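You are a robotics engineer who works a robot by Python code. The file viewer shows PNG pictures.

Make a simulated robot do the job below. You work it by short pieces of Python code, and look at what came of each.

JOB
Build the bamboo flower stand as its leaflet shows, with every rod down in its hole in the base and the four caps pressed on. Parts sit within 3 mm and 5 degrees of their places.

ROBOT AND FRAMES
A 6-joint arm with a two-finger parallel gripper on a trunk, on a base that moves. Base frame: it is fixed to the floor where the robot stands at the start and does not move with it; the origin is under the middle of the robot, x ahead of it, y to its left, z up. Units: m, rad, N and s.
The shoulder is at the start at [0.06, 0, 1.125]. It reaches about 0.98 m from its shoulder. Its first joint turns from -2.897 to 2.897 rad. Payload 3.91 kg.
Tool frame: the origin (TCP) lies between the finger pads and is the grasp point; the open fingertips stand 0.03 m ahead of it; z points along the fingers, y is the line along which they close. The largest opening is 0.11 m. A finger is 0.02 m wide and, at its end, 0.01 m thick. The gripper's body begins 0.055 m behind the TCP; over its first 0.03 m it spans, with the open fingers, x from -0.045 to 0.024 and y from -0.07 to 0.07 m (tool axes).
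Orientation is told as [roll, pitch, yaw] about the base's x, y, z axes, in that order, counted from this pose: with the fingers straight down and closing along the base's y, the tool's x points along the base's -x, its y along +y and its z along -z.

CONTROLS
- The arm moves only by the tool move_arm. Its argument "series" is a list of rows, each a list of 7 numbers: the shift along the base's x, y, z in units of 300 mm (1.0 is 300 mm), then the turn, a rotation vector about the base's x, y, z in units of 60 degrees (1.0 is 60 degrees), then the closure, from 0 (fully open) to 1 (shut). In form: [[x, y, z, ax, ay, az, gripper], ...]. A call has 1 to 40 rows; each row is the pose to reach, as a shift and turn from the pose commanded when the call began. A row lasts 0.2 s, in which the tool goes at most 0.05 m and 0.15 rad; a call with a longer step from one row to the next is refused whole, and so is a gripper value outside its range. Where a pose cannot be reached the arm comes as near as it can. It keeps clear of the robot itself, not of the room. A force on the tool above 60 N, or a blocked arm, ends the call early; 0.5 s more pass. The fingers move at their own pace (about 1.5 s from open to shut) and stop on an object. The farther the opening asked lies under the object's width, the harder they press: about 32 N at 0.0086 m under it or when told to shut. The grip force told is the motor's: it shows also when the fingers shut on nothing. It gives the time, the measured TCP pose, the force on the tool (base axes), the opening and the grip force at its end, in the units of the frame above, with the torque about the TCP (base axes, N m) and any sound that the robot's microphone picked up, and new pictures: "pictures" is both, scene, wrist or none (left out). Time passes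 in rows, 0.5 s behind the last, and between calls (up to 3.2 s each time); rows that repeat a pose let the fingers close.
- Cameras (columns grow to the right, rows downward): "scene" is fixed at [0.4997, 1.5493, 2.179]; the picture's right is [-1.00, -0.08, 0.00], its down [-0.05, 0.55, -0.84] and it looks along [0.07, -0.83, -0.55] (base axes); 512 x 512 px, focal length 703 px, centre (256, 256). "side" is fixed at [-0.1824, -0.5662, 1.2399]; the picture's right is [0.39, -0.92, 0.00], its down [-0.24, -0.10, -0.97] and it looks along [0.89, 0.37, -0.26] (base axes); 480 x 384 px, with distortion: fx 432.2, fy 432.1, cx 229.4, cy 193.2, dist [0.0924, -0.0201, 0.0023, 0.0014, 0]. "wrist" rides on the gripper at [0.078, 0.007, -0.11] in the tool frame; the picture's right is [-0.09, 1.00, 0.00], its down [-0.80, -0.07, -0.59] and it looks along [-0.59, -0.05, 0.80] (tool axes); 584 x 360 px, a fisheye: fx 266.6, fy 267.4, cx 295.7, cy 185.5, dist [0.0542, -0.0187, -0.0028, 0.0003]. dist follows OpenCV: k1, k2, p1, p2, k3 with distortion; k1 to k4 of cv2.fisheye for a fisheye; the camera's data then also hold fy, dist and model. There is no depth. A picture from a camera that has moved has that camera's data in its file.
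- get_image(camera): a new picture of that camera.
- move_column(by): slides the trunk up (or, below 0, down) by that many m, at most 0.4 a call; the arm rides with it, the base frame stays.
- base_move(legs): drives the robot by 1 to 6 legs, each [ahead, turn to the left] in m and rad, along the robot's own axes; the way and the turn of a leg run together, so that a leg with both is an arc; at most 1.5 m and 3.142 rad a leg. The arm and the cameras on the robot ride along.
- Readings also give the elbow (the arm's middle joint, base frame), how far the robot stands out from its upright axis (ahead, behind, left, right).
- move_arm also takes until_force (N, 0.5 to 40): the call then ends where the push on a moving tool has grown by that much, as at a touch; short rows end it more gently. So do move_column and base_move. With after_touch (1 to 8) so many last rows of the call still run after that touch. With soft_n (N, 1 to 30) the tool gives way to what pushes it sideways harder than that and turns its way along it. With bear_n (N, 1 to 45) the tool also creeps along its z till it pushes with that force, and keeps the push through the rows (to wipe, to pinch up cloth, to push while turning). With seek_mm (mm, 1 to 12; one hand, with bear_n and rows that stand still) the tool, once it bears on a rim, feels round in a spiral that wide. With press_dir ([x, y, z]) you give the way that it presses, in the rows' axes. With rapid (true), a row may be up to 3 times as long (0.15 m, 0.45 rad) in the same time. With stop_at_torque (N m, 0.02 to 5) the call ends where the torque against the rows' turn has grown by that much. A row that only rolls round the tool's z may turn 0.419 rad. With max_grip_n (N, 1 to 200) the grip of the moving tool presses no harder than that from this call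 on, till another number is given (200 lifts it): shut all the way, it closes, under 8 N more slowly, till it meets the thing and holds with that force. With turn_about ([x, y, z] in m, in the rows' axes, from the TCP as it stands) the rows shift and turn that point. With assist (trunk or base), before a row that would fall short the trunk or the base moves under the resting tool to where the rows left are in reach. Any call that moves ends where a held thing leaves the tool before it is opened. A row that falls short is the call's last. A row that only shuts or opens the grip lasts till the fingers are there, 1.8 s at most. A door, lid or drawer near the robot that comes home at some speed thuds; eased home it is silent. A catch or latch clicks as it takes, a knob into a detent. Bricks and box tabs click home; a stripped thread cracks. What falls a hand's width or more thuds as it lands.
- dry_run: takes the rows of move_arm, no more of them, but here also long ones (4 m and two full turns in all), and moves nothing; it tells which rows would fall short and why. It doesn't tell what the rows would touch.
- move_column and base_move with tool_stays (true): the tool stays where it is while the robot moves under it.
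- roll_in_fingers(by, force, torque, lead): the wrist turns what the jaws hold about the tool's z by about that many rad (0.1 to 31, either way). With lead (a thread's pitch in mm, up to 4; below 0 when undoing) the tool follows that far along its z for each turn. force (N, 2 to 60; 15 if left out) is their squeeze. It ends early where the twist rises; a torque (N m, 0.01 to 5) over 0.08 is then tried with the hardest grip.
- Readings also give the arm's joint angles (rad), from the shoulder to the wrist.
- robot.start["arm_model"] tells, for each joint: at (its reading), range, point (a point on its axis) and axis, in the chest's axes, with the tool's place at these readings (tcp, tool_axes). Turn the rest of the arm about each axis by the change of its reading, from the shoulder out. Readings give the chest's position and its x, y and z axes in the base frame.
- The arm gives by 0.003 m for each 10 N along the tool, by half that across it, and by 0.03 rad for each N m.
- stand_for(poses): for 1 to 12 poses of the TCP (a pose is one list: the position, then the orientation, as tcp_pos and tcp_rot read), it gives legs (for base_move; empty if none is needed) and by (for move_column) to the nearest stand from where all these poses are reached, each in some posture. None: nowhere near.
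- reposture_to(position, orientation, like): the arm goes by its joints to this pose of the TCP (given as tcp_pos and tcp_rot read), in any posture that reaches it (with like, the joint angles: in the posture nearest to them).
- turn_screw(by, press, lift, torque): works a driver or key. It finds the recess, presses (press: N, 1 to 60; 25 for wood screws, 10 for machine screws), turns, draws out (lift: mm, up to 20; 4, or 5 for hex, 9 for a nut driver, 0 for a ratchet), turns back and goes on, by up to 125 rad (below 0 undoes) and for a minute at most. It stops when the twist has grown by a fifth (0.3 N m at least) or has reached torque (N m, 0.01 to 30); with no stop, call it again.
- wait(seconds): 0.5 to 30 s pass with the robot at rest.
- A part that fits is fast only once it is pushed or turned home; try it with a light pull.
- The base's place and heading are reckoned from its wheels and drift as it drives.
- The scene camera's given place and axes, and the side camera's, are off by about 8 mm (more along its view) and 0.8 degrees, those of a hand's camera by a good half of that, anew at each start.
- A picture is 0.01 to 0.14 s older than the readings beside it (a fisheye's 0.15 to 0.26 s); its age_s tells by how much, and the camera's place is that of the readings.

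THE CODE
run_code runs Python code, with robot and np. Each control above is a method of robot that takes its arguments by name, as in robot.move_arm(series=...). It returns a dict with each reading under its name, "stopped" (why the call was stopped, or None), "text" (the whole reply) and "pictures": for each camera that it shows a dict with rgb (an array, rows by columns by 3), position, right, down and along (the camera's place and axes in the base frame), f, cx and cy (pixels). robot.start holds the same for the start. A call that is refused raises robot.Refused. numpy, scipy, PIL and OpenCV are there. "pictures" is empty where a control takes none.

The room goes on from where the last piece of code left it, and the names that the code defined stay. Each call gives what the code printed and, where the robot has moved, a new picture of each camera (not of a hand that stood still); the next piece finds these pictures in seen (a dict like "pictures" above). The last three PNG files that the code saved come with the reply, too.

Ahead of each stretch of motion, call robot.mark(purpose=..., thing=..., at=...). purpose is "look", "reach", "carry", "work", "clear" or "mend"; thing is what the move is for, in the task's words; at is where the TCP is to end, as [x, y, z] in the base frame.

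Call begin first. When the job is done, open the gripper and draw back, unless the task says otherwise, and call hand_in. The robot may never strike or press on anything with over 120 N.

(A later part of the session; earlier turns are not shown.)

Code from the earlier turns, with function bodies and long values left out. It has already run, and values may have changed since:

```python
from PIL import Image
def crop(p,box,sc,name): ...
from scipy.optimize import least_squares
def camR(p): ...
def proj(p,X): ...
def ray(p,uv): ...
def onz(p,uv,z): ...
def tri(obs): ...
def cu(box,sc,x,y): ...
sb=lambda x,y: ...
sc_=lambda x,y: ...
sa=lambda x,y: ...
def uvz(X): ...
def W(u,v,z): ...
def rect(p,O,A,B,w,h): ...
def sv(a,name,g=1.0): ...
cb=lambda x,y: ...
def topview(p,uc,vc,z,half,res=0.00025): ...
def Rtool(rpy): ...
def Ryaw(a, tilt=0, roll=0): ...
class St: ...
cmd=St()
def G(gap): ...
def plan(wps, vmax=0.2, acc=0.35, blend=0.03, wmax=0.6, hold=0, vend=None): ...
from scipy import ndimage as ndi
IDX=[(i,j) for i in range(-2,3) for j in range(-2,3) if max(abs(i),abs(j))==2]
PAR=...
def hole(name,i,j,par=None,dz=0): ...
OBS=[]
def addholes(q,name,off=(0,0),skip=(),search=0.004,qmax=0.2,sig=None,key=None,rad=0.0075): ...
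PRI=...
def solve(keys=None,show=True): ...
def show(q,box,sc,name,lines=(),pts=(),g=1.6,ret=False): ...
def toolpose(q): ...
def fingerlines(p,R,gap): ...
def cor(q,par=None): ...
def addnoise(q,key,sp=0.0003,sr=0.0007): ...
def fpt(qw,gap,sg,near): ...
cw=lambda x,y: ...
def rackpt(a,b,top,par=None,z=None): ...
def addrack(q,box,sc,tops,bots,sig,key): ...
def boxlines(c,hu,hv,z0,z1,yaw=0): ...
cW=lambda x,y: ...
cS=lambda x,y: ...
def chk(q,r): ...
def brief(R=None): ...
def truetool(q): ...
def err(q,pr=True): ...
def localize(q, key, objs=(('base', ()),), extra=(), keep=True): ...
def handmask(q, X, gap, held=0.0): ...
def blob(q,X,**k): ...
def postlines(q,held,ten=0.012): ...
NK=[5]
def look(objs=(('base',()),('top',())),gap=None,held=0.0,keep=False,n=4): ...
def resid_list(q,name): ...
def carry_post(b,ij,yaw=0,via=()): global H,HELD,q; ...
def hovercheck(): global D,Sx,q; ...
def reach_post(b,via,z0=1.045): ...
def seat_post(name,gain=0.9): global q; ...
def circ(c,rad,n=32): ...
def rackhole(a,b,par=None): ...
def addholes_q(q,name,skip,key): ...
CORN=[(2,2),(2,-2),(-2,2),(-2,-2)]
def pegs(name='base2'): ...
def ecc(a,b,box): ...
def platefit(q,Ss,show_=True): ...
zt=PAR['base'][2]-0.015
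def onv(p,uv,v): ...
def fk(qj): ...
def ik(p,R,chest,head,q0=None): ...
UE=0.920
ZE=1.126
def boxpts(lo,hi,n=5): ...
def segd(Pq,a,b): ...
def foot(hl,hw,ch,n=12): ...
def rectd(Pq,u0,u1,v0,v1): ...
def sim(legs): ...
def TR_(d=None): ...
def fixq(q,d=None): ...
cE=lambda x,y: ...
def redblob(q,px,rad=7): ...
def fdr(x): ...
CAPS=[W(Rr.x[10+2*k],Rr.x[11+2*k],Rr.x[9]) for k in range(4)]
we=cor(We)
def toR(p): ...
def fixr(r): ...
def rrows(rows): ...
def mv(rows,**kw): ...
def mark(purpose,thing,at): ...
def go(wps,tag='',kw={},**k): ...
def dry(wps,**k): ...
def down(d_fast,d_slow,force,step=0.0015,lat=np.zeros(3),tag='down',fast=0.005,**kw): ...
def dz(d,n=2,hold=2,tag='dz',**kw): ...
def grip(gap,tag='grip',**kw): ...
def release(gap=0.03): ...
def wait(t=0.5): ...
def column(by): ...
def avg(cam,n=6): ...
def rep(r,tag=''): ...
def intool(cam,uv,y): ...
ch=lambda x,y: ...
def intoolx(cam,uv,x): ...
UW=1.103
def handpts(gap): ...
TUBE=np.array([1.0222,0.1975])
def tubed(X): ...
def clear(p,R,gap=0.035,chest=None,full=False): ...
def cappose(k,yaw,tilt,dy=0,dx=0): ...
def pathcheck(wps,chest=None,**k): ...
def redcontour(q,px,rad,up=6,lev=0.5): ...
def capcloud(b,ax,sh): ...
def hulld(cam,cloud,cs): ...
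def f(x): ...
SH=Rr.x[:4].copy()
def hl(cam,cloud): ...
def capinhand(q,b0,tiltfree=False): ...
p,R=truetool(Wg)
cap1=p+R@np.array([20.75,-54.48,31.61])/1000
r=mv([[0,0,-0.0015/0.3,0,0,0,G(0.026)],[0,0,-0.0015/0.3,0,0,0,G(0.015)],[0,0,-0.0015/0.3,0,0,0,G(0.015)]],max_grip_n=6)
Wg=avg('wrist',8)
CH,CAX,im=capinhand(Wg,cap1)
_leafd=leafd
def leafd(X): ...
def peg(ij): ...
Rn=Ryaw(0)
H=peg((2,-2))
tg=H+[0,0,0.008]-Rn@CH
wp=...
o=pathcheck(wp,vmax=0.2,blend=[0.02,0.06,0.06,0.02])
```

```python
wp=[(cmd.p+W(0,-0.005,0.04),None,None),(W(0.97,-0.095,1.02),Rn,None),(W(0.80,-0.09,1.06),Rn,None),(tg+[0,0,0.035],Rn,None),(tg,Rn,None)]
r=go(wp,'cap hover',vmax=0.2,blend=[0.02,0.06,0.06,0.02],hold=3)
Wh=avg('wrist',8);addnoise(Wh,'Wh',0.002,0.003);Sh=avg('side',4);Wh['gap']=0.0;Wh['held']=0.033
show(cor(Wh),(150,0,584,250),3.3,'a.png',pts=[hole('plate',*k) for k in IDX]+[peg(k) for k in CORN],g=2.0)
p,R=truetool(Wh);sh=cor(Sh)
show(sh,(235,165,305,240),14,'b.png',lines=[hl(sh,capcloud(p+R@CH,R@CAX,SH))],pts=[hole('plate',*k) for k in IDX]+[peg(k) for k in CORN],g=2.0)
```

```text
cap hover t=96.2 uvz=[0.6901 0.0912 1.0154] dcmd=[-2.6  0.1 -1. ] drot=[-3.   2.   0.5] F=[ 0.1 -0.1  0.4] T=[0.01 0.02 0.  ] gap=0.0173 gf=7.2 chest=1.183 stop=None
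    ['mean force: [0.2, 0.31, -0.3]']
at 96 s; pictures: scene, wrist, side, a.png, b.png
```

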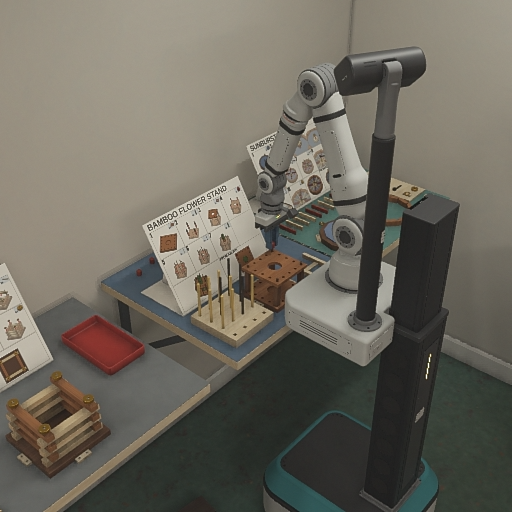

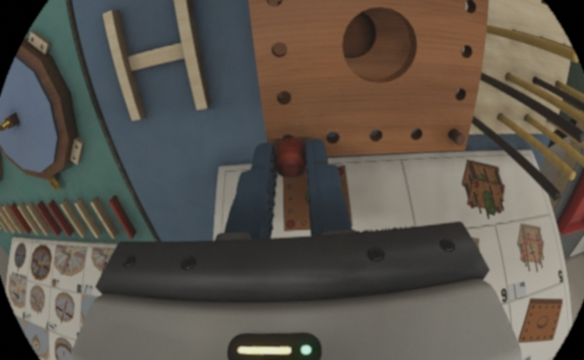

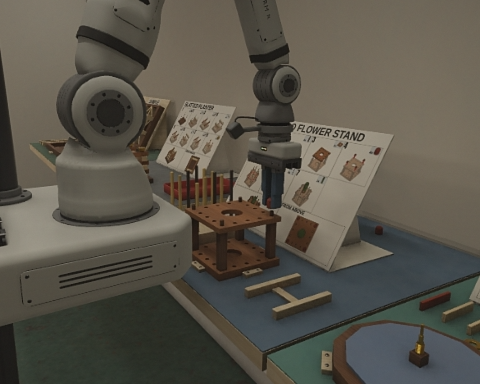

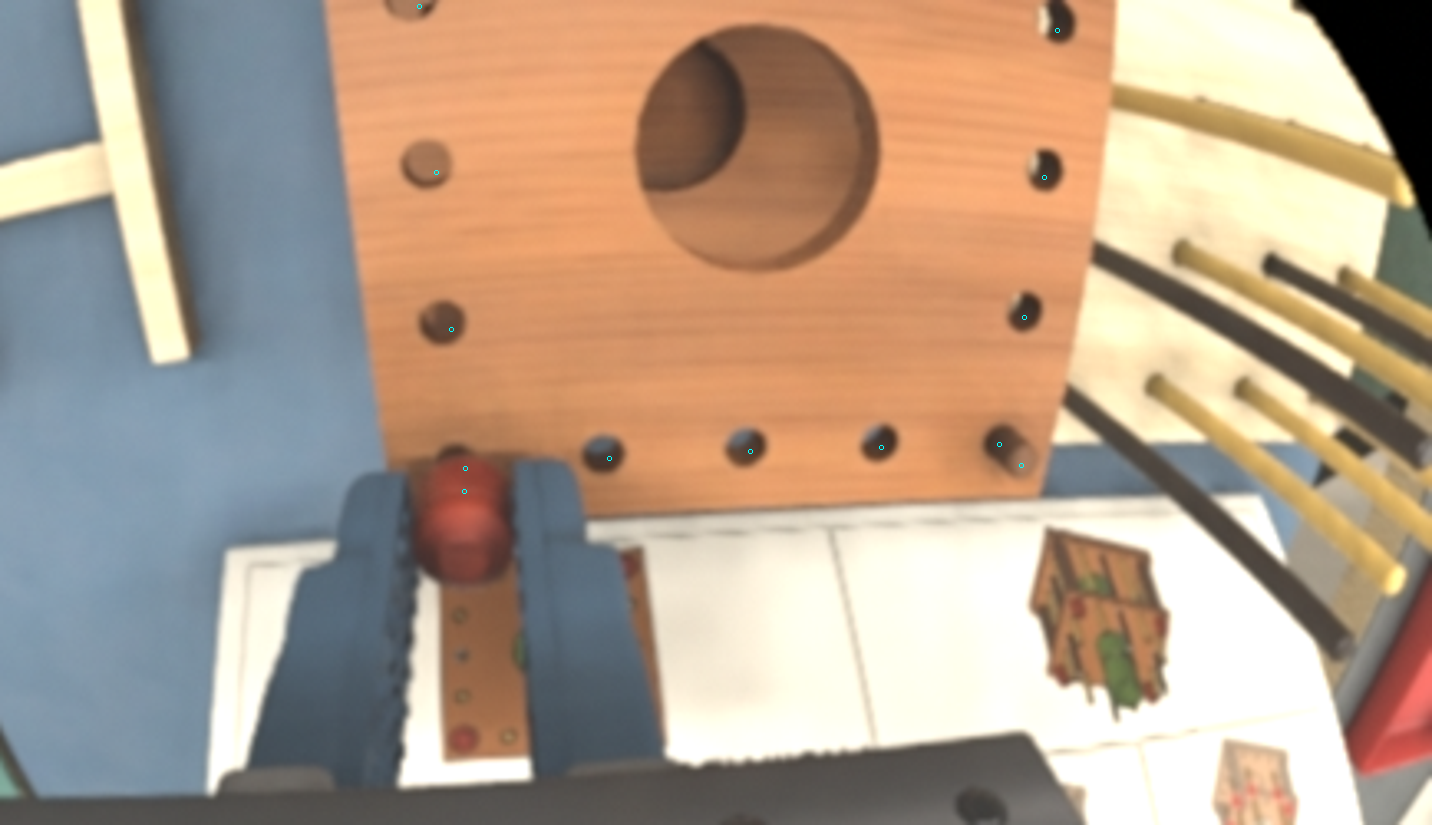

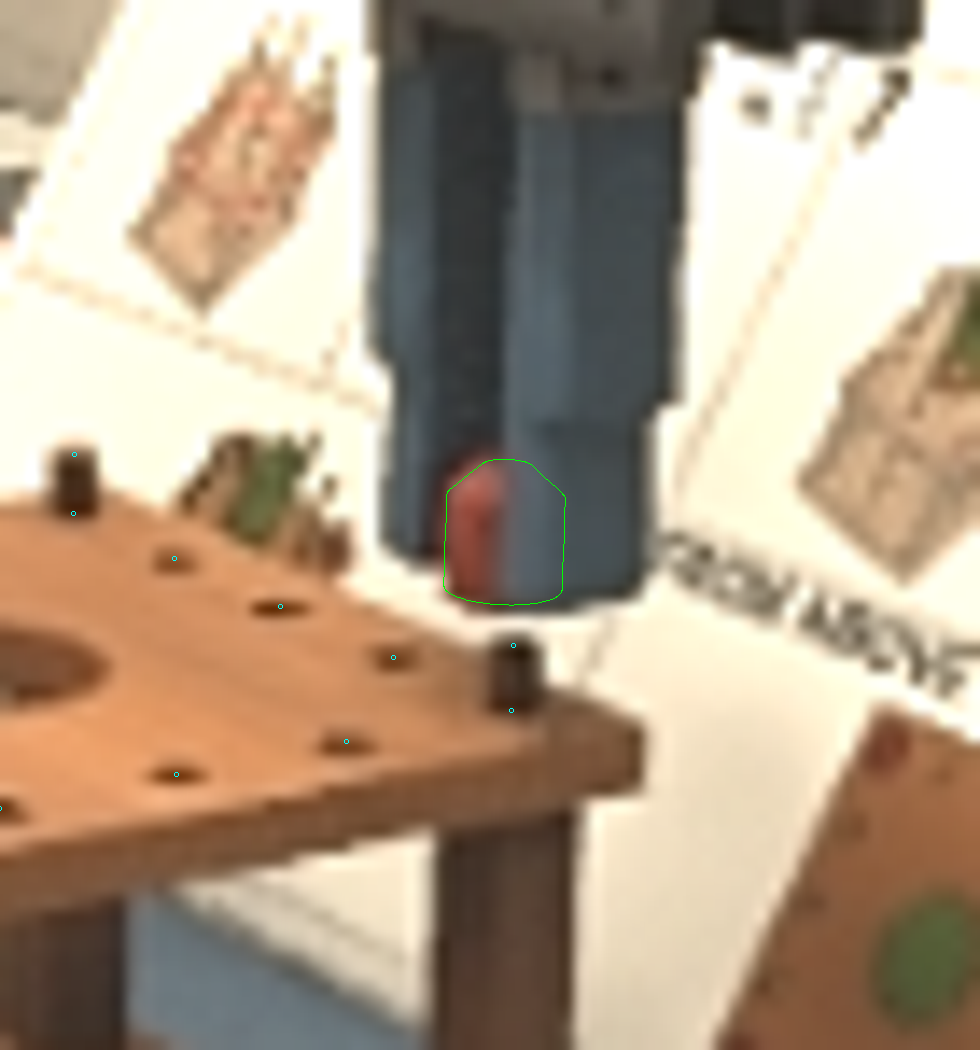

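```python
def holefit(qc,X,r0=0.00375,depth=0.01,blur=1.05,free=False,up=3,Rw=0.0072):
    c=proj(qc,X)[0];ringp=proj(qc,np.array(circ(X,Rw,12)));x0,y0=np.floor(ringp.min(0)).astype(int)-3;x1,y1=np.ceil(ringp.max(0)).astype(int)+4
    Hh,Ww=qc['rgb'].shape[:2]
    if x0+3<0 or y0+2<0 or x1>Ww or y1>Hh: return None
    gx,gy=np.meshgrid((np.arange((x1-x0)*up)+.5)/up-.5+x0,(np.arange((y1-y0)*up)+.5)/up-.5+y0);uv=np.stack([gx.ravel(),gy.ravel()],1)
    d=ray(qc,uv);A=(qc['position']+d*((X[2]-qc['position'][2])/d[:,2])[:,None]-X)[:,:2];B=(qc['position']+d*((X[2]-depth-qc['position'][2])/d[:,2])[:,None]-X)[:,:2]
    shp=gx.shape;ds=lambda a:a.reshape(y1-y0,up,x1-x0,up).mean((1,3))
    yy,xx=np.mgrid[y0:y1,x0:x1];inside=(xx>=0)&(yy>=0);img=qc['rgb'][np.clip(yy,0,Hh-1),np.clip(xx,0,Ww-1)]
    ax_,ay_=ds(A[:,0].reshape(shp)),ds(A[:,1].reshape(shp));m=(np.hypot(ax_,ay_)<Rw)&inside;Y=img[m];sc=np.linalg.norm(qc['position']-X)/qc['f']/up
    def f(x,ret=False):
        rr=x[2]*1e-3 if free else r0;bl=x[3] if free else blur;o=x[:2]*1e-3
        a=np.clip((rr-np.linalg.norm(A-o,axis=1))/sc+.5,0,1);b=a*np.clip((rr-np.linalg.norm(B-o,axis=1))/sc+.5,0,1)
        fa=ds(ndi.gaussian_filter(a.reshape(shp),bl*up))[m];fb=ds(ndi.gaussian_filter(b.reshape(shp),bl*up))[m]
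        M=np.stack([np.ones_like(fa),(1-fa)*ax_[m]*100,(1-fa)*ay_[m]*100,fa,fb],1);co=np.linalg.solve(M.T@M+np.diag([0,0,0,0,0.02]),M.T@Y)
        if ret: return co
        return (M@co-Y).ravel()
    R=least_squares(f,np.array([0,0,r0*1e3,blur]) if free else np.zeros(2),diff_step=None,x_scale=1,jac='3-point',max_nfev=25,method='trf') 
    co=f(R.x,True);rms=np.sqrt((R.fun**2).mean());con=-co[3,0]/co[0,0]
    return proj(qc,X+np.r_[R.x[:2]*1e-3,0])[0],rms,con,R.x
def coarse(q,obs):
    X=np.array([a for a,b in obs]);px=np.array([b for a,b in obs])
    def f(x):
        par=dict(PAR);par[q['nk']]=x;return np.r_[((proj(cor(q,par),X)-px)/0.6).ravel(),x/PRI[q['nk']]]
    PAR[q['nk']]=least_squares(f,PAR[q['nk']],x_scale=0.001).x
cH=lambda x,y:cu((150,0),3.3,x,y)
coarse(Wh,[(hole('plate',0,-2),cH(427,164)),(hole('plate',1,-2),cH(442,322)),(hole('plate',2,0),cH(746,447)),(hole('plate',1,2),cH(1025,312)),(hole('plate',-1,2),cH(1056,21))])
wh=cor(Wh)
for k in IDX:
    if k in CORN: continue
    o=holefit(wh,hole('plate',*k),free=True)
    if o: print(k,o[1].round(2),o[2].round(2),o[3].round(2))
```

```text
(0, -2) 1.34 0.55 [ 0.04 -0.01  4.35  0.91]
(0, 2) 3.62 0.7 [0.4  0.4  4.16 0.98]
(1, -2) 2.42 0.55 [ 0.08 -0.15  4.27  0.99]
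(1, 2) 2.94 0.68 [0.42 0.33 4.15 1.01]
(2, -1) 2.32 0.63 [ 0.19 -0.16  4.23  0.97]
(2, 0) 2.41 0.62 [0.2  0.01 4.25 0.99]
(2, 1) 2.06 0.68 [0.33 0.11 4.17 1.  ]
at 96 s; pictures: none, as the robot has not moved
```

```python
FILLED=set(CORN)
_addq2=addholes_q
def addholes_q(q,name,skip,key):
    if name!='plate': return _addq2(q,name,skip,key)
    qc=cor(q)
    for k in IDX:
        if k in FILLED or k in skip: continue
        X=hole('plate',*k);px=proj(qc,X)[0]
        if not(25<px[0]<560 and 5<px[1]<235) or handmask(q,X,q.get('gap',0.03),q.get('held',0)) or hidden(qc,X): continue
        o=holefit(qc,X,r0=0.0042,blur=1.0)
        if o is None or o[1]>6 or o[2]<0.35 or np.abs(o[3]).max()>3.2: continue
        OBS.append(dict(q=q,f=(lambda par,k=k:hole('plate',*k,par)),px=o[0],sig=0.12+0.04*o[1],tag=(key,'plate',k)))
STAND=[]   # (base point, height, radius) of things that stand on the plate
def hidden(qc,X):
    ts=np.linspace(0.02,1,200)[:,None];Pp=X+(qc['position']-X)*ts
    for b,h,rad in STAND:
        if ((np.linalg.norm(Pp[:,:2]-b[:2],axis=1)<rad+0.006)&(Pp[:,2]<b[2]+h+0.004)).any(): return True
    return False
def localize(q,key,objs=(('plate',()),),extra=(),keep=False,sp=0.0012,sr=0.002,init=True):
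    if init or 'nk' not in q: addnoise(q,key,sp,sr)
    n0=len(OBS)
    for it in range(2):
        del OBS[n0:]
        for name,skip in objs: addholes_q(q,name,skip,key)
        for o in extra: OBS.append(o)
        g=OBS[n0:]
        if not g: print('NO POINTS');return err(q)
        X=np.array([o['f'](PAR) for o in g]);px=np.array([o['px'] for o in g]);sg=np.array([o['sig'] for o in g])[:,None]
        def f(x):
            par=dict(PAR);par[q['nk']]=x;return np.r_[((proj(cor(q,par),X)-px)/sg).ravel(),x/PRI[q['nk']]]
        R=least_squares(f,PAR[q['nk']],loss='soft_l1',f_scale=1.5,x_scale=0.001);PAR[q['nk']]=R.x
    rs=proj(cor(q),X)-px;print(key,len(g),'pts rms',np.sqrt((rs**2).mean()).round(2),'max',np.abs(rs).max().round(2),end=' ')
    q['obs']=list(g)
    if not keep: del OBS[n0:]
    return err(q)
localize(Wh,'Wh',init=False)
print('given',uvz(toolpose(Wh)[0]),'noise',PAR['nWh']*1000)
p,R=truetool(Wh);D=p+R@CH-H;print('cap-peg',uvz(D)*1000,'axis',uvz(R@CAX))
wh=cor(Wh)
show(wh,(245,110,345,200),10,'a.png',lines=[hl(wh,capcloud(p+R@CH,R@CAX,SH)),circ(hole('plate',2,-2),0.0042)],pts=[hole('plate',*k) for k in IDX],g=2.0)
show(sh,(250,185,295,230),20,'b.png',lines=[hl(sh,capcloud(p+R@CH,R@CAX,SH+[0.0004,0,0.0005,0])),circ(H,0.0035)]+fingerlines(p,R,0.02),pts=[hole('plate',*k) for k in IDX]+[peg(k) for k in CORN],g=2.0)
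```

```text
Wh 7 pts rms 0.07 max 0.13 true [0.6924 0.0928 1.0154] true-cmd [-0.23  1.76 -1.06] [-3.3  1.4 -1.2]
given [[0.6906 0.0914 1.0173]] noise [ 1.5641 -0.0003  2.5474  1.6119  0.13    0.8033]
cap-peg [[-0.2736  1.6479  6.9415]] axis [[-0.0011  0.0018  1.    ]]
at 96 s; pictures: a.png, b.png
```

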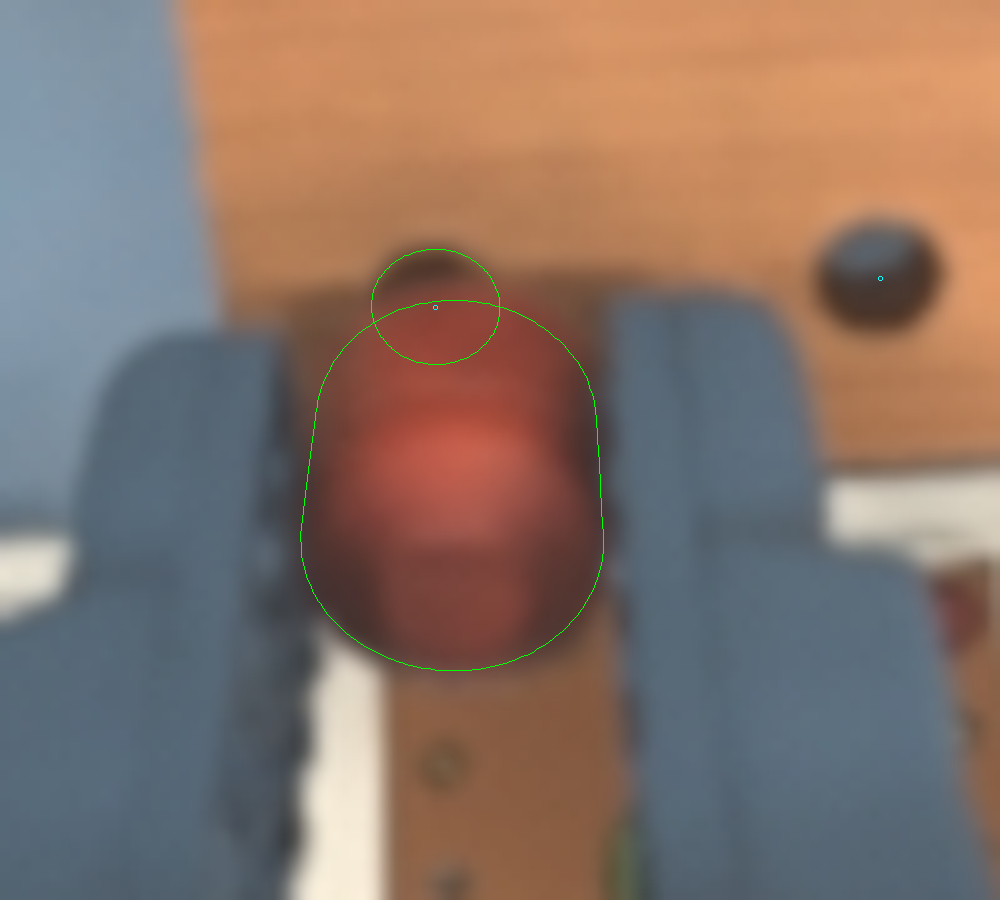

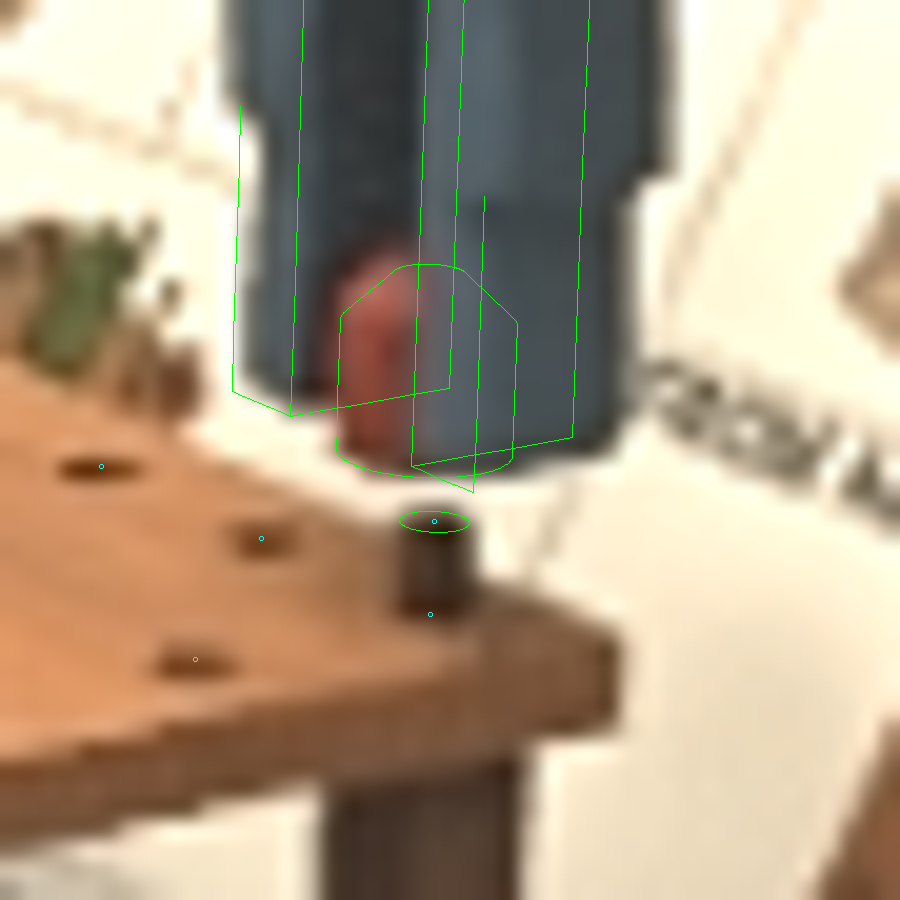

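```python
def look(objs=(('plate',()),),gap=None,held=0.0,keep=False,n=5,**k):
    NK[0]+=1;q=avg('wrist',n);q['gap']=gap if gap is not None else max(cmd.gap,0.006);q['held']=held
    addnoise(q,f'W{NK[0]}',0.0012,0.002);PAR[q['nk']]=NOFF(q);localize(q,f'W{NK[0]}',objs,keep=keep,init=False)
    return q
OFFW=truetool(Wh)[0]-toolpose(Wh)[0];OFFW[2]=-0.0005
NOFF=lambda q:np.r_[camR(q)@OFFW,0,0,0]
def capview(q,name='a.png'):
    p,R=truetool(q);qc=cor(q);Sx=cor(avg('side',3));c=proj(Sx,H)[0].astype(int)
    a=show(qc,(245,110,345,200),8,None,lines=[hl(qc,capcloud(p+R@CH,R@CAX,SH))],pts=[hole('plate',*k) for k in IDX],g=2.0,ret=True)
    b=show(Sx,(c[0]-20,c[1]-25,c[0]+20,c[1]+15),18,None,lines=[hl(Sx,capcloud(p+R@CH,R@CAX,SH+[0.0004,0,0.0005,0])),circ(H,0.0035)],pts=[hole('plate',*k) for k in IDX],g=2.0,ret=True)
    Image.fromarray(np.hstack([a,b])).save(name);print('cap-peg',(uvz(p+R@CH-H)[0]*1000).round(2))
mark('work','first cap',cmd.p-[0,0,0.017])
r=down(0.0045,0.016,6,lat=W(0.0004,-0.0017,0),step=0.0015,fast=0.0025)
q=look(gap=0.0,held=0.033);capview(q)
```

```text
down t=99.5 uvz=[0.6915 0.0895 0.999 ] dcmd=[-1.5  0.2  0. ] drot=[-3.   2.   0.5] F=[-0.8 -0.5  1. ] T=[ 0.01  0.01 -0.01] gap=0.0173 gf=7.2 chest=1.1829 stop=stopped in row 13: the force on the tool changed by as much as was asked; the commanded pose now lies on the row's line, as far along as the tool got
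    ['heard: snap']
W31 7 pts rms 0.06 max 0.1 true [0.6936 0.0903 0.9986] true-cmd [ 0.52  0.95 -0.43] [-2.1  1.  -0.4]
cap-peg [ 0.88 -0.82 -9.84]
at 99 s; pictures: scene, wrist, side, a.png
```

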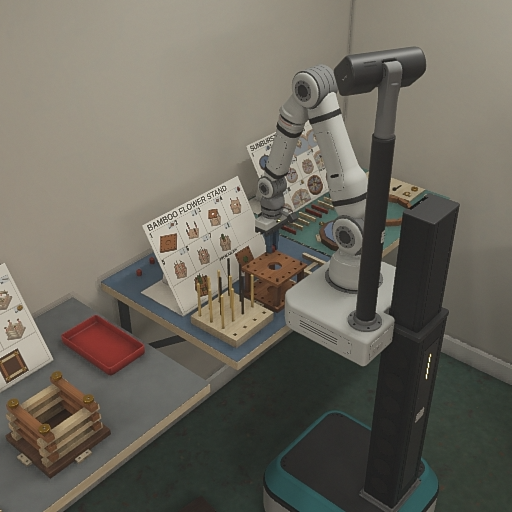

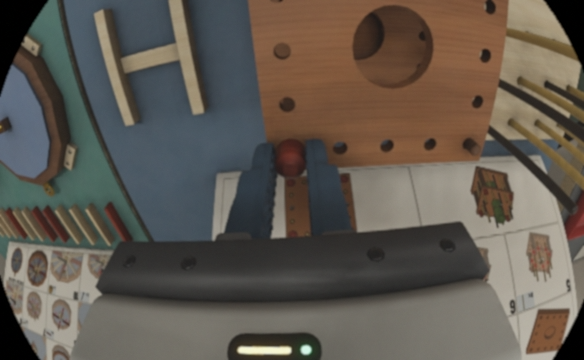

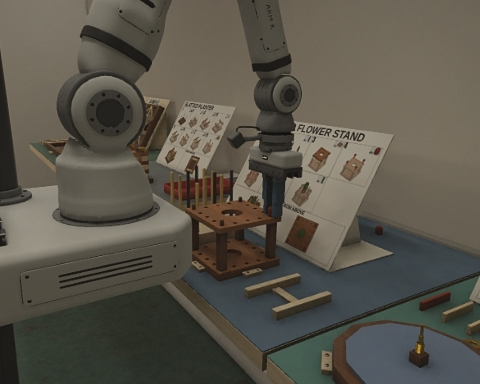

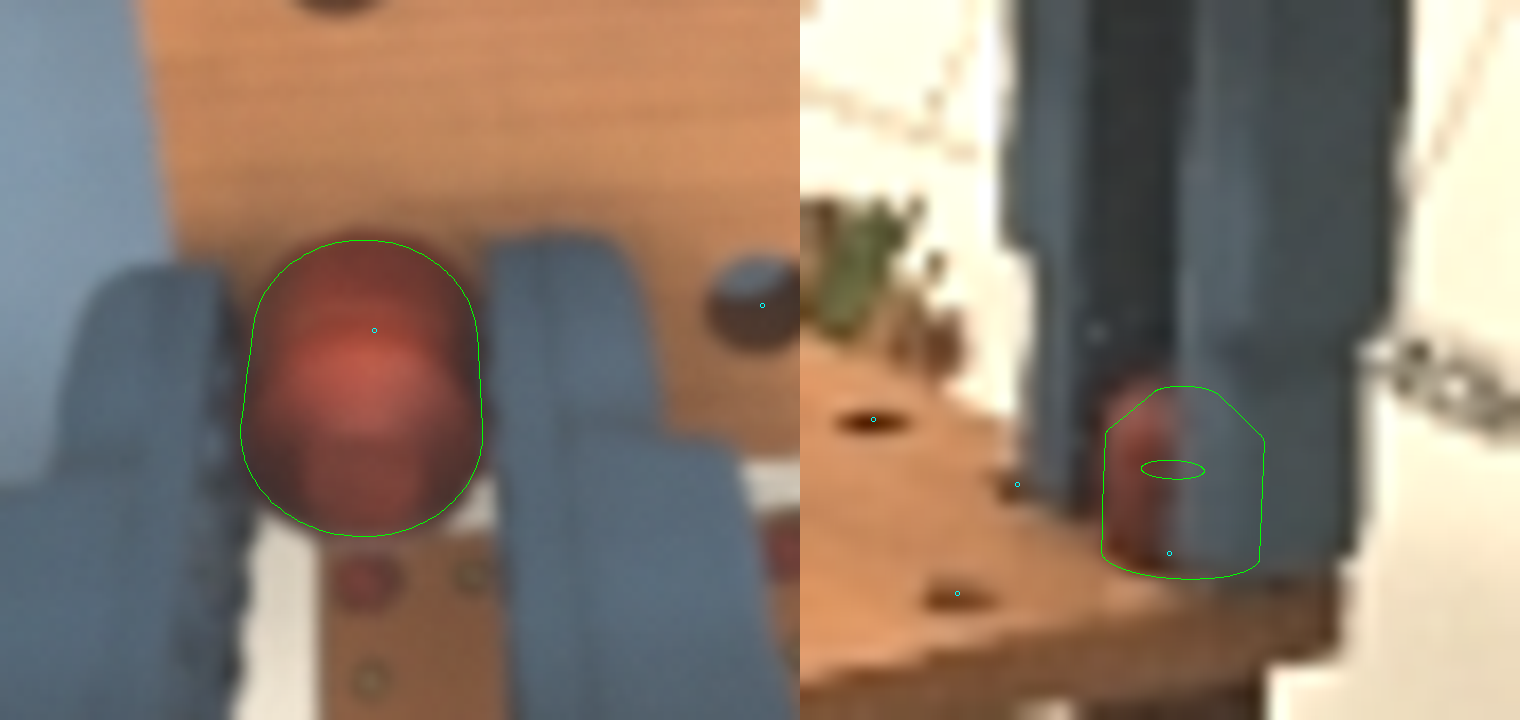

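```python
Sa=avg('side',4);qa=q
r=dz(0.0025,n=2,hold=3,tag='pull')
q=look(gap=0.0,held=0.033);capview(q);Sb_=avg('side',4)
Image.fromarray(np.hstack([show(cor(x),(225,195,295,280),7,None,g=1.9,ret=True) for x in (Sa,Sb_)]+[show(dict(Sa,rgb=(Sb_['rgb']-Sa['rgb'])*3+70),(225,195,295,280),7,None,g=1.9,ret=True)])).save('b.png')
```

```text
pull t=100.5 uvz=[0.6926 0.0889 1.0017] dcmd=[-0.5 -0.4  0.2] drot=[-3.   2.   0.5] F=[0.1 0.9 0. ] T=[ 0.01 -0.01 -0.01] gap=0.0173 gf=7.2 chest=1.183 stop=None
    ['mean force: [-0.19, 0.16, -0.63]']
W32 7 pts rms 0.13 max 0.27 true [0.6935 0.0902 0.9993] true-cmd [ 0.44  0.83 -2.19] [ 1.2  4.4 -2. ]
cap-peg [ 0.69 -0.83 -9.1 ]
at 101 s; pictures: scene, wrist, side, a.png, b.png
```

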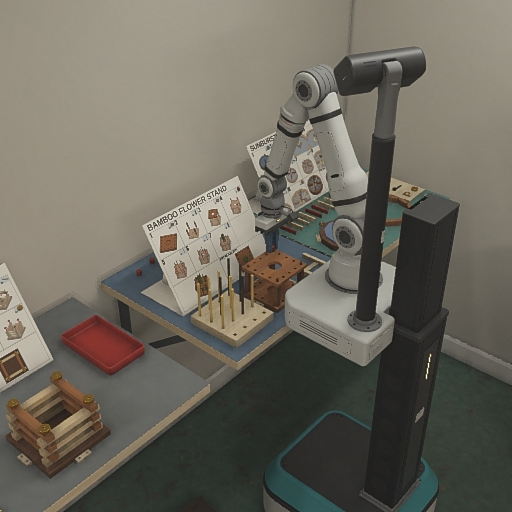

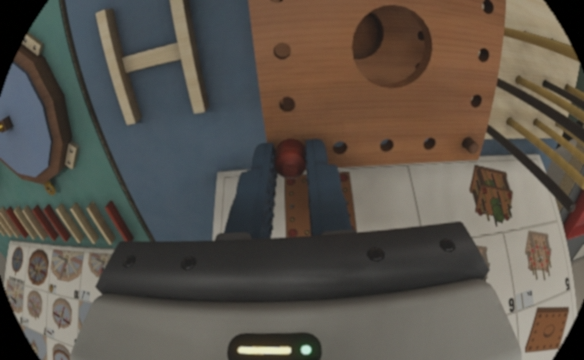

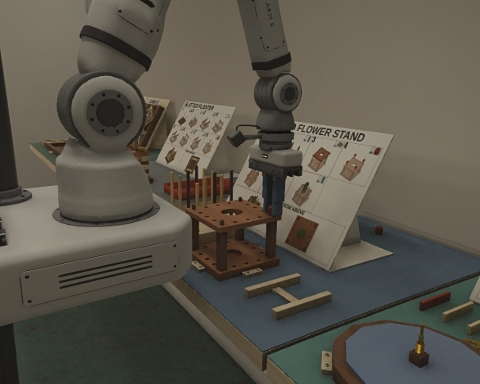

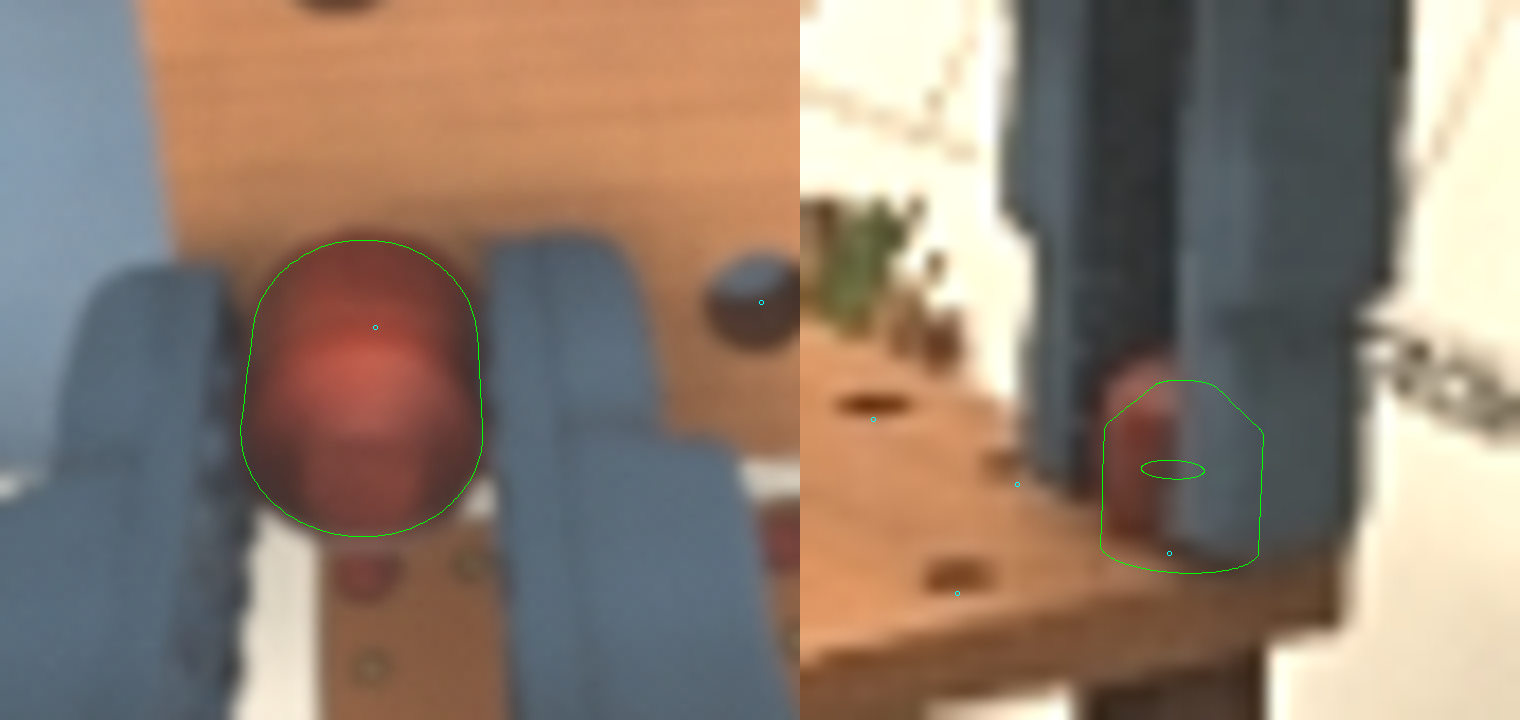

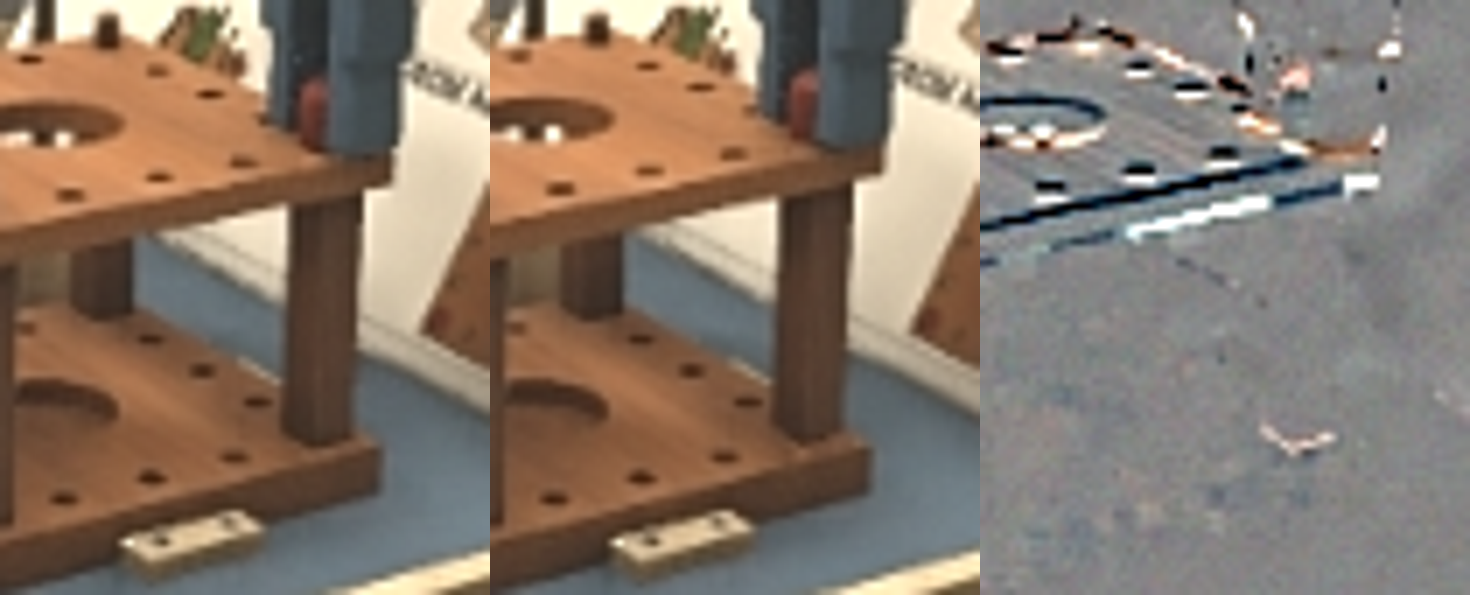

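```python
r=down(0,0.005,3,step=0.00125)
mark('clear','first cap',cmd.p+[0,0,0.05]);release(0.032)
FILLED=set(CORN);STAND.append((hole('plate',2,-2),0.02,0.009))
def leafd(X):
    Q=uvz(X);uz=Q[:,[0,2]]
    d1=np.hypot(segd(uz,(0.768,0.864),(UE,ZE)),np.clip(np.abs(Q[:,1]-0.209)-0.21,0,None))
    d2=np.hypot(segd(uz,(0.956,0.861),(0.897,1.085)),np.clip(np.abs(Q[:,1]-0.209)-0.126,0,None))
    d3=np.hypot(segd(uz,(0.9,0.864),(1.045,1.13)),np.clip(Q[:,1]+0.195,0,None))
    return np.minimum(np.minimum(d1,d2),d3)
CAPS[1]=W(1.038,0.1035,zt+0.0086)
res=[]
for yaw in range(-40,41,10):
    for tilt in (0,-4,-8):
        for dy in (0,0.005):
            p,R=cappose(1,yaw,tilt,dy);c=clear(p,R,0.032+2*abs(dy));res.append((c[1:].min(),yaw,tilt,dy,c))
res.sort(key=lambda x:-x[0])
for x in res[:12]: print('   ',x)
```

```text
down t=102.0 uvz=[0.6926 0.0907 0.9992] dcmd=[-0.4  1.4  0. ] drot=[-3.   2.   0.5] F=[-0.4  0.1  1.8] T=[-0.01  0.02  0.02] gap=0.0173 gf=7.5 chest=1.183 stop=stopped in row 4: the force on the tool changed by as much as was asked; the commanded pose now lies on the row's line, as far along as the tool got
release t=102.5 uvz=[0.6929 0.0908 0.999 ] dcmd=[-0.2  1.4 -0.2] drot=[-3.   2.   0.5] F=[ 1.  -0.2  0.4] T=[-0.02  0.01  0.03] gap=0.0321 gf=0.1 chest=1.183 stop=None
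    ['mean force: [-0.06, 0.02, 0.54]']
    (np.float64(16.0), -40, -4, 0.005, array([ 0., 18., 23., 16., 20.]))
    (np.float64(16.0), 0, 0, 0.005, array([ 0., 24., 16., 20., 17.]))
    (np.float64(15.0), -30, 0, 0.005, array([ 0., 23., 23., 15., 21.]))
    (np.float64(15.0), -20, 0, 0.005, array([ 0., 24., 18., 15., 15.]))
    (np.float64(15.0), 10, 0, 0.005, array([ 0., 25., 15., 15., 18.]))
    (np.float64(15.0), 30, -4, 0.005, array([ 0., 20., 24., 15., 16.]))
    (np.float64(14.0), -10, 0, 0.005, array([ 0., 24., 15., 17., 14.]))
    (np.float64(13.0), -30, -4, 0.005, array([ 0., 18., 14., 20., 13.]))
    (np.float64(13.0), 10, 0, 0, array([ 0., 24., 14., 16., 13.]))
    (np.float64(13.0), 30, -8, 0.005, array([ 0., 13., 24., 20., 19.]))
    (np.float64(13.0), 40, -8, 0, array([ 0., 13., 37., 17., 21.]))
    (np.float64(13.0), 40, -8, 0.005, array([ 0., 14., 41., 13., 24.]))
at 103 s; pictures: scene, wrist, side
```

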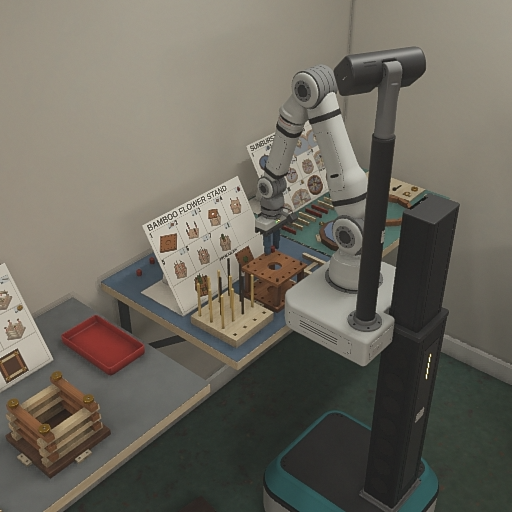

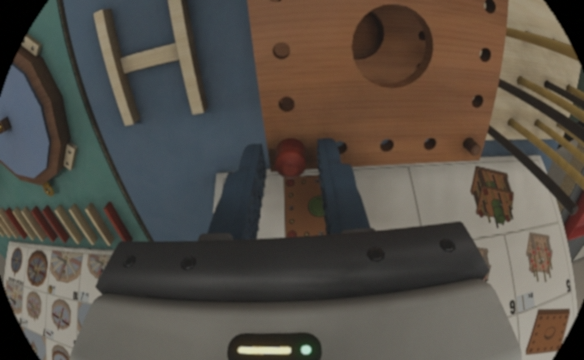

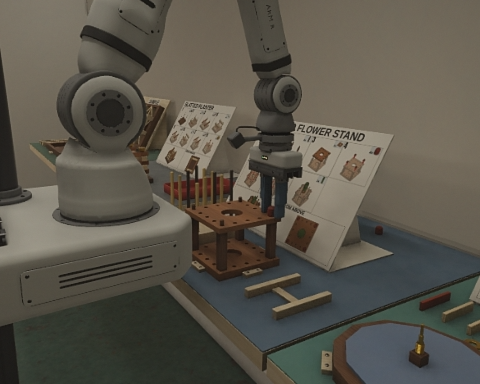

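```python
p2,R2=cappose(1,5,0);p2=p2-W(0.0,0.001,0)
mark('reach','second cap',p2)
wp=[(cmd.p+[0,0,0.045],None,None),(W(0.79,-0.095,1.05),None,0.034),(W(1.03,-0.095,1.0),R2,None),(W(1.039,0.02,0.965),R2,None),(p2+[0,0,0.045],R2,None)]
bl=[0.02,0.07,0.06,0.04]
o=pathcheck(wp,vmax=0.2,blend=bl);print(o.T)
if o[:,1:].min()>=12:
    r=go(wp,'above cap2',vmax=0.2,blend=bl,hold=3)
    Wf=avg('wrist',6);Sf=avg('side',4);addnoise(Wf,'Wf',0.0008,0.0015)
    CH,CAX,im=capinhand(Wf,np.r_[CAPS[1][:2],zt]);p,R=truetool(Wf);print(uvz(p))
    show(cor(Wf),(100,0,584,300),3,'a.png',pts=CAPS,lines=[[W(UW,-0.14,zt),W(UW,0.46,zt)],circ(W(*TUBE,zt),0.021),circ(W(*TUBE,1.031),0.021)],g=2.0)
    show(cor(Sf),(310,60,460,270),5,'b.png',lines=fingerlines(p,R,0.0366),pts=CAPS,g=2.0)
```

```text
23 rows; ik 0.0 min arm/hand/wall/tube [53. 17. 17. 14.] [22 17 18 22]
[[  0.   0.   0.   0.   0.   0.   0.   0.   0.   0.   0.   0.   0.   0.   0.   0.   0.   0.   0.   0.   0.   0.   0.]
 [199. 209. 214. 208. 195. 181. 169. 159. 146. 127. 108.  98.  99. 102.  99.  94.  82.  74.  67.  61.  57.  54.  53.]
 [113. 123. 127. 122. 109.  93.  78.  68.  63.  42.  32.  33.  39.  42.  50.  52.  26.  17.  24.  28.  27.  26.  26.]
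 [365. 365. 362. 353. 338. 319. 301. 278. 248. 211. 173. 134.  96.  65.  43.  28.  21.  18.  17.  17.  18.  18.  18.]
 [276. 279. 281. 279. 277. 280. 283. 285. 279. 263. 243. 227. 216. 209. 198. 180. 152. 114.  79.  51.  31.  19.  14.]]
above cap2 t=107.8 uvz=[1.0376 0.1013 0.9379] dcmd=[-0.4 -1.2 -0. ] drot=[-7.2  2.4  2.2] F=[-0.5 -0.5  0.3] T=[ 0.03 -0.04  0.  ] gap=0.0331 gf=0.1 chest=1.183 stop=None
    ['mean force: [-0.06, 0.11, 0.06]']
cap [1037.57  102.93    0.04] rms 0.31 in tool [ 1.7   1.82 76.58] axis [-0.0016  0.0052  1.    ]
[[1.0395 0.1017 0.9375]]
at 108 s; pictures: scene, wrist, side, a.png, b.png
```

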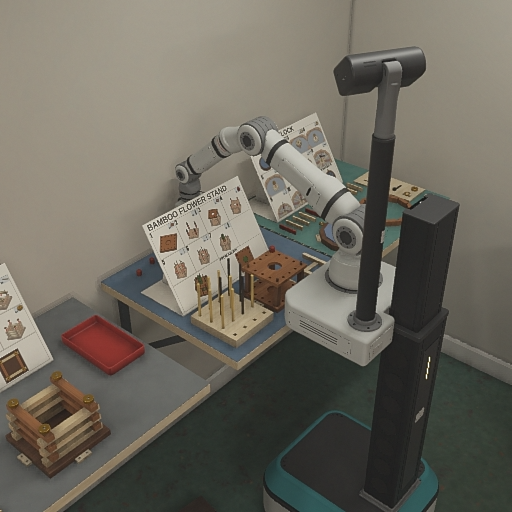

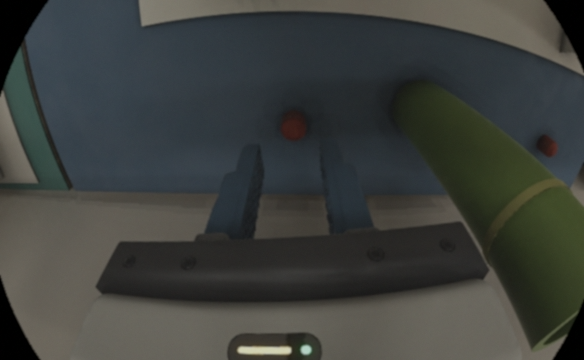

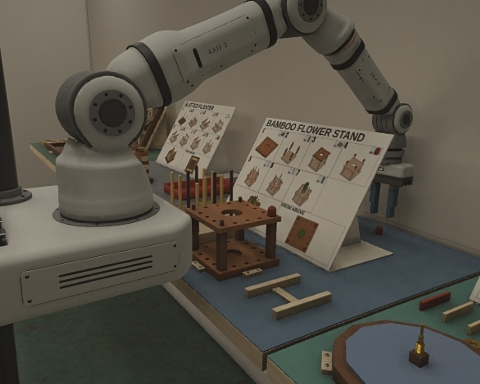

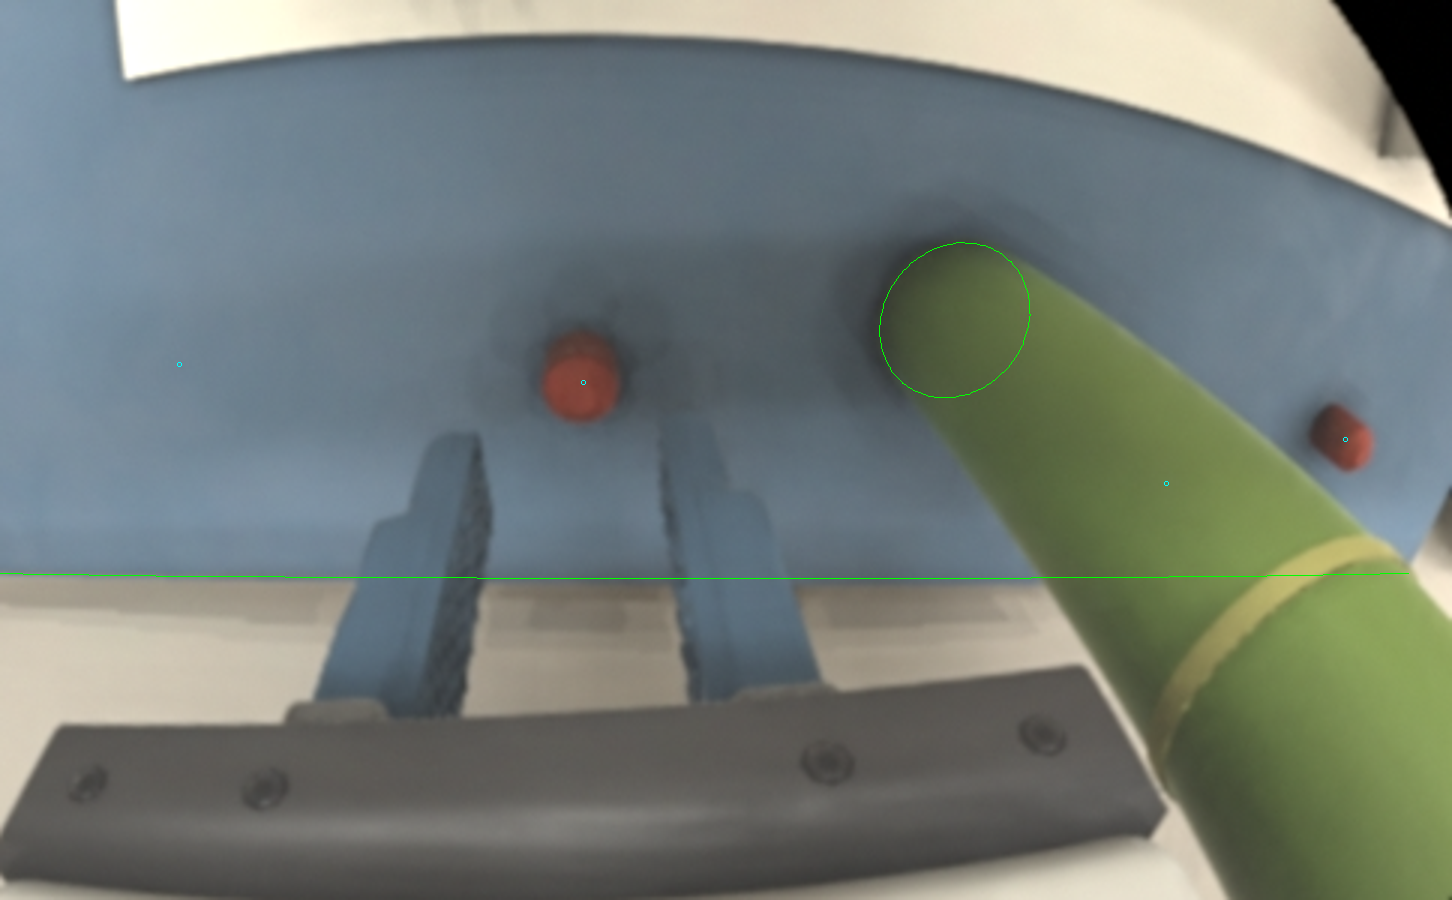

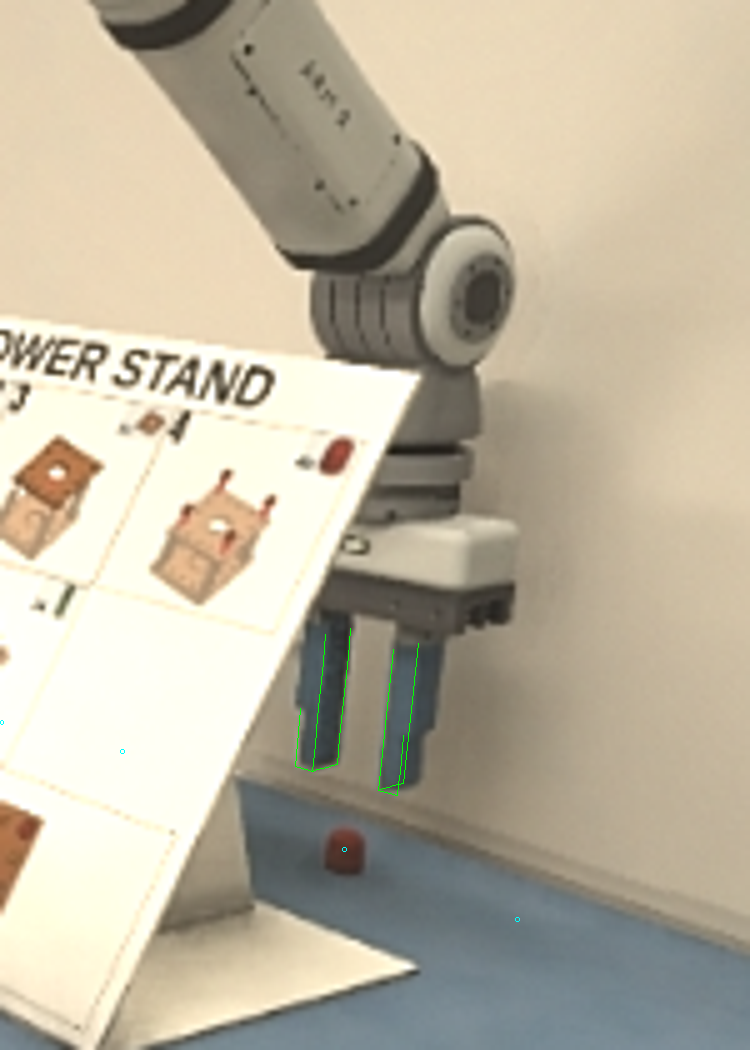

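```python
def softgrip():
    r=mv([[0,0,0,0,0,0,G(0.025)],[0,0,0,0,0,0,G(0.015)],[0,0,0,0,0,0,G(0.015)]],max_grip_n=6);cmd.gap=0.015;rep(r,'grip');return r
def takecap(k,lat,dzz):
    global CH,CAX,Wg
    r=go([(cmd.p+lat+[0,0,-dzz+0.006],None,None)],'down',vmax=0.07,hold=0)
    r=down(0,0.006,4,step=0.003)
    r=softgrip()
    Wg=avg('wrist',8);addnoise(Wg,'Wg');p,R=truetool(Wg);CH,CAX,im=capinhand(Wg,np.r_[(p+R@[0,0,0.03])[:2],zt]);Image.fromarray(im).save('a.png');print(uvz(p))
takecap(1,W(-0.001,0.0013,0),cmd.p[2]-0.8925)
```

```text
down t=109.3 uvz=[1.0388 0.1029 0.8985] dcmd=[ 1.8 -0.9  0. ] drot=[-7.2  2.4  2.2] F=[ 0.4  0.6 -0.6] T=[ 0.05  0.01 -0.02] gap=0.0331 gf=0.0 chest=1.183 stop=None
down t=110.0 uvz=[1.0352 0.1031 0.8918] dcmd=[-1.8 -0.7 -0.7] drot=[-7.2  2.4  2.2] F=[-0.2  0.7 -0.1] T=[-0.01  0.01  0.01] gap=0.0331 gf=0.1 chest=1.183 stop=None
grip t=112.0 uvz=[1.0349 0.1033 0.8914] dcmd=[-2.1 -0.5 -1.1] drot=[-7.3  3.4  2.2] F=[ 0.2 -0.2  0.5] T=[0.01 0.04 0.01] gap=0.0173 gf=6.9 chest=1.183 stop=None
    ['mean force: [-0.07, -0.24, 0.33]']
cap [1036.44  102.82   -0.22] rms 1.0 in tool [ 0.7   0.12 30.23] axis [-0.0047  0.0025  1.    ]
[[1.0373 0.1028 0.8912]]
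at 112 s; pictures: scene, wrist, side, a.png
```

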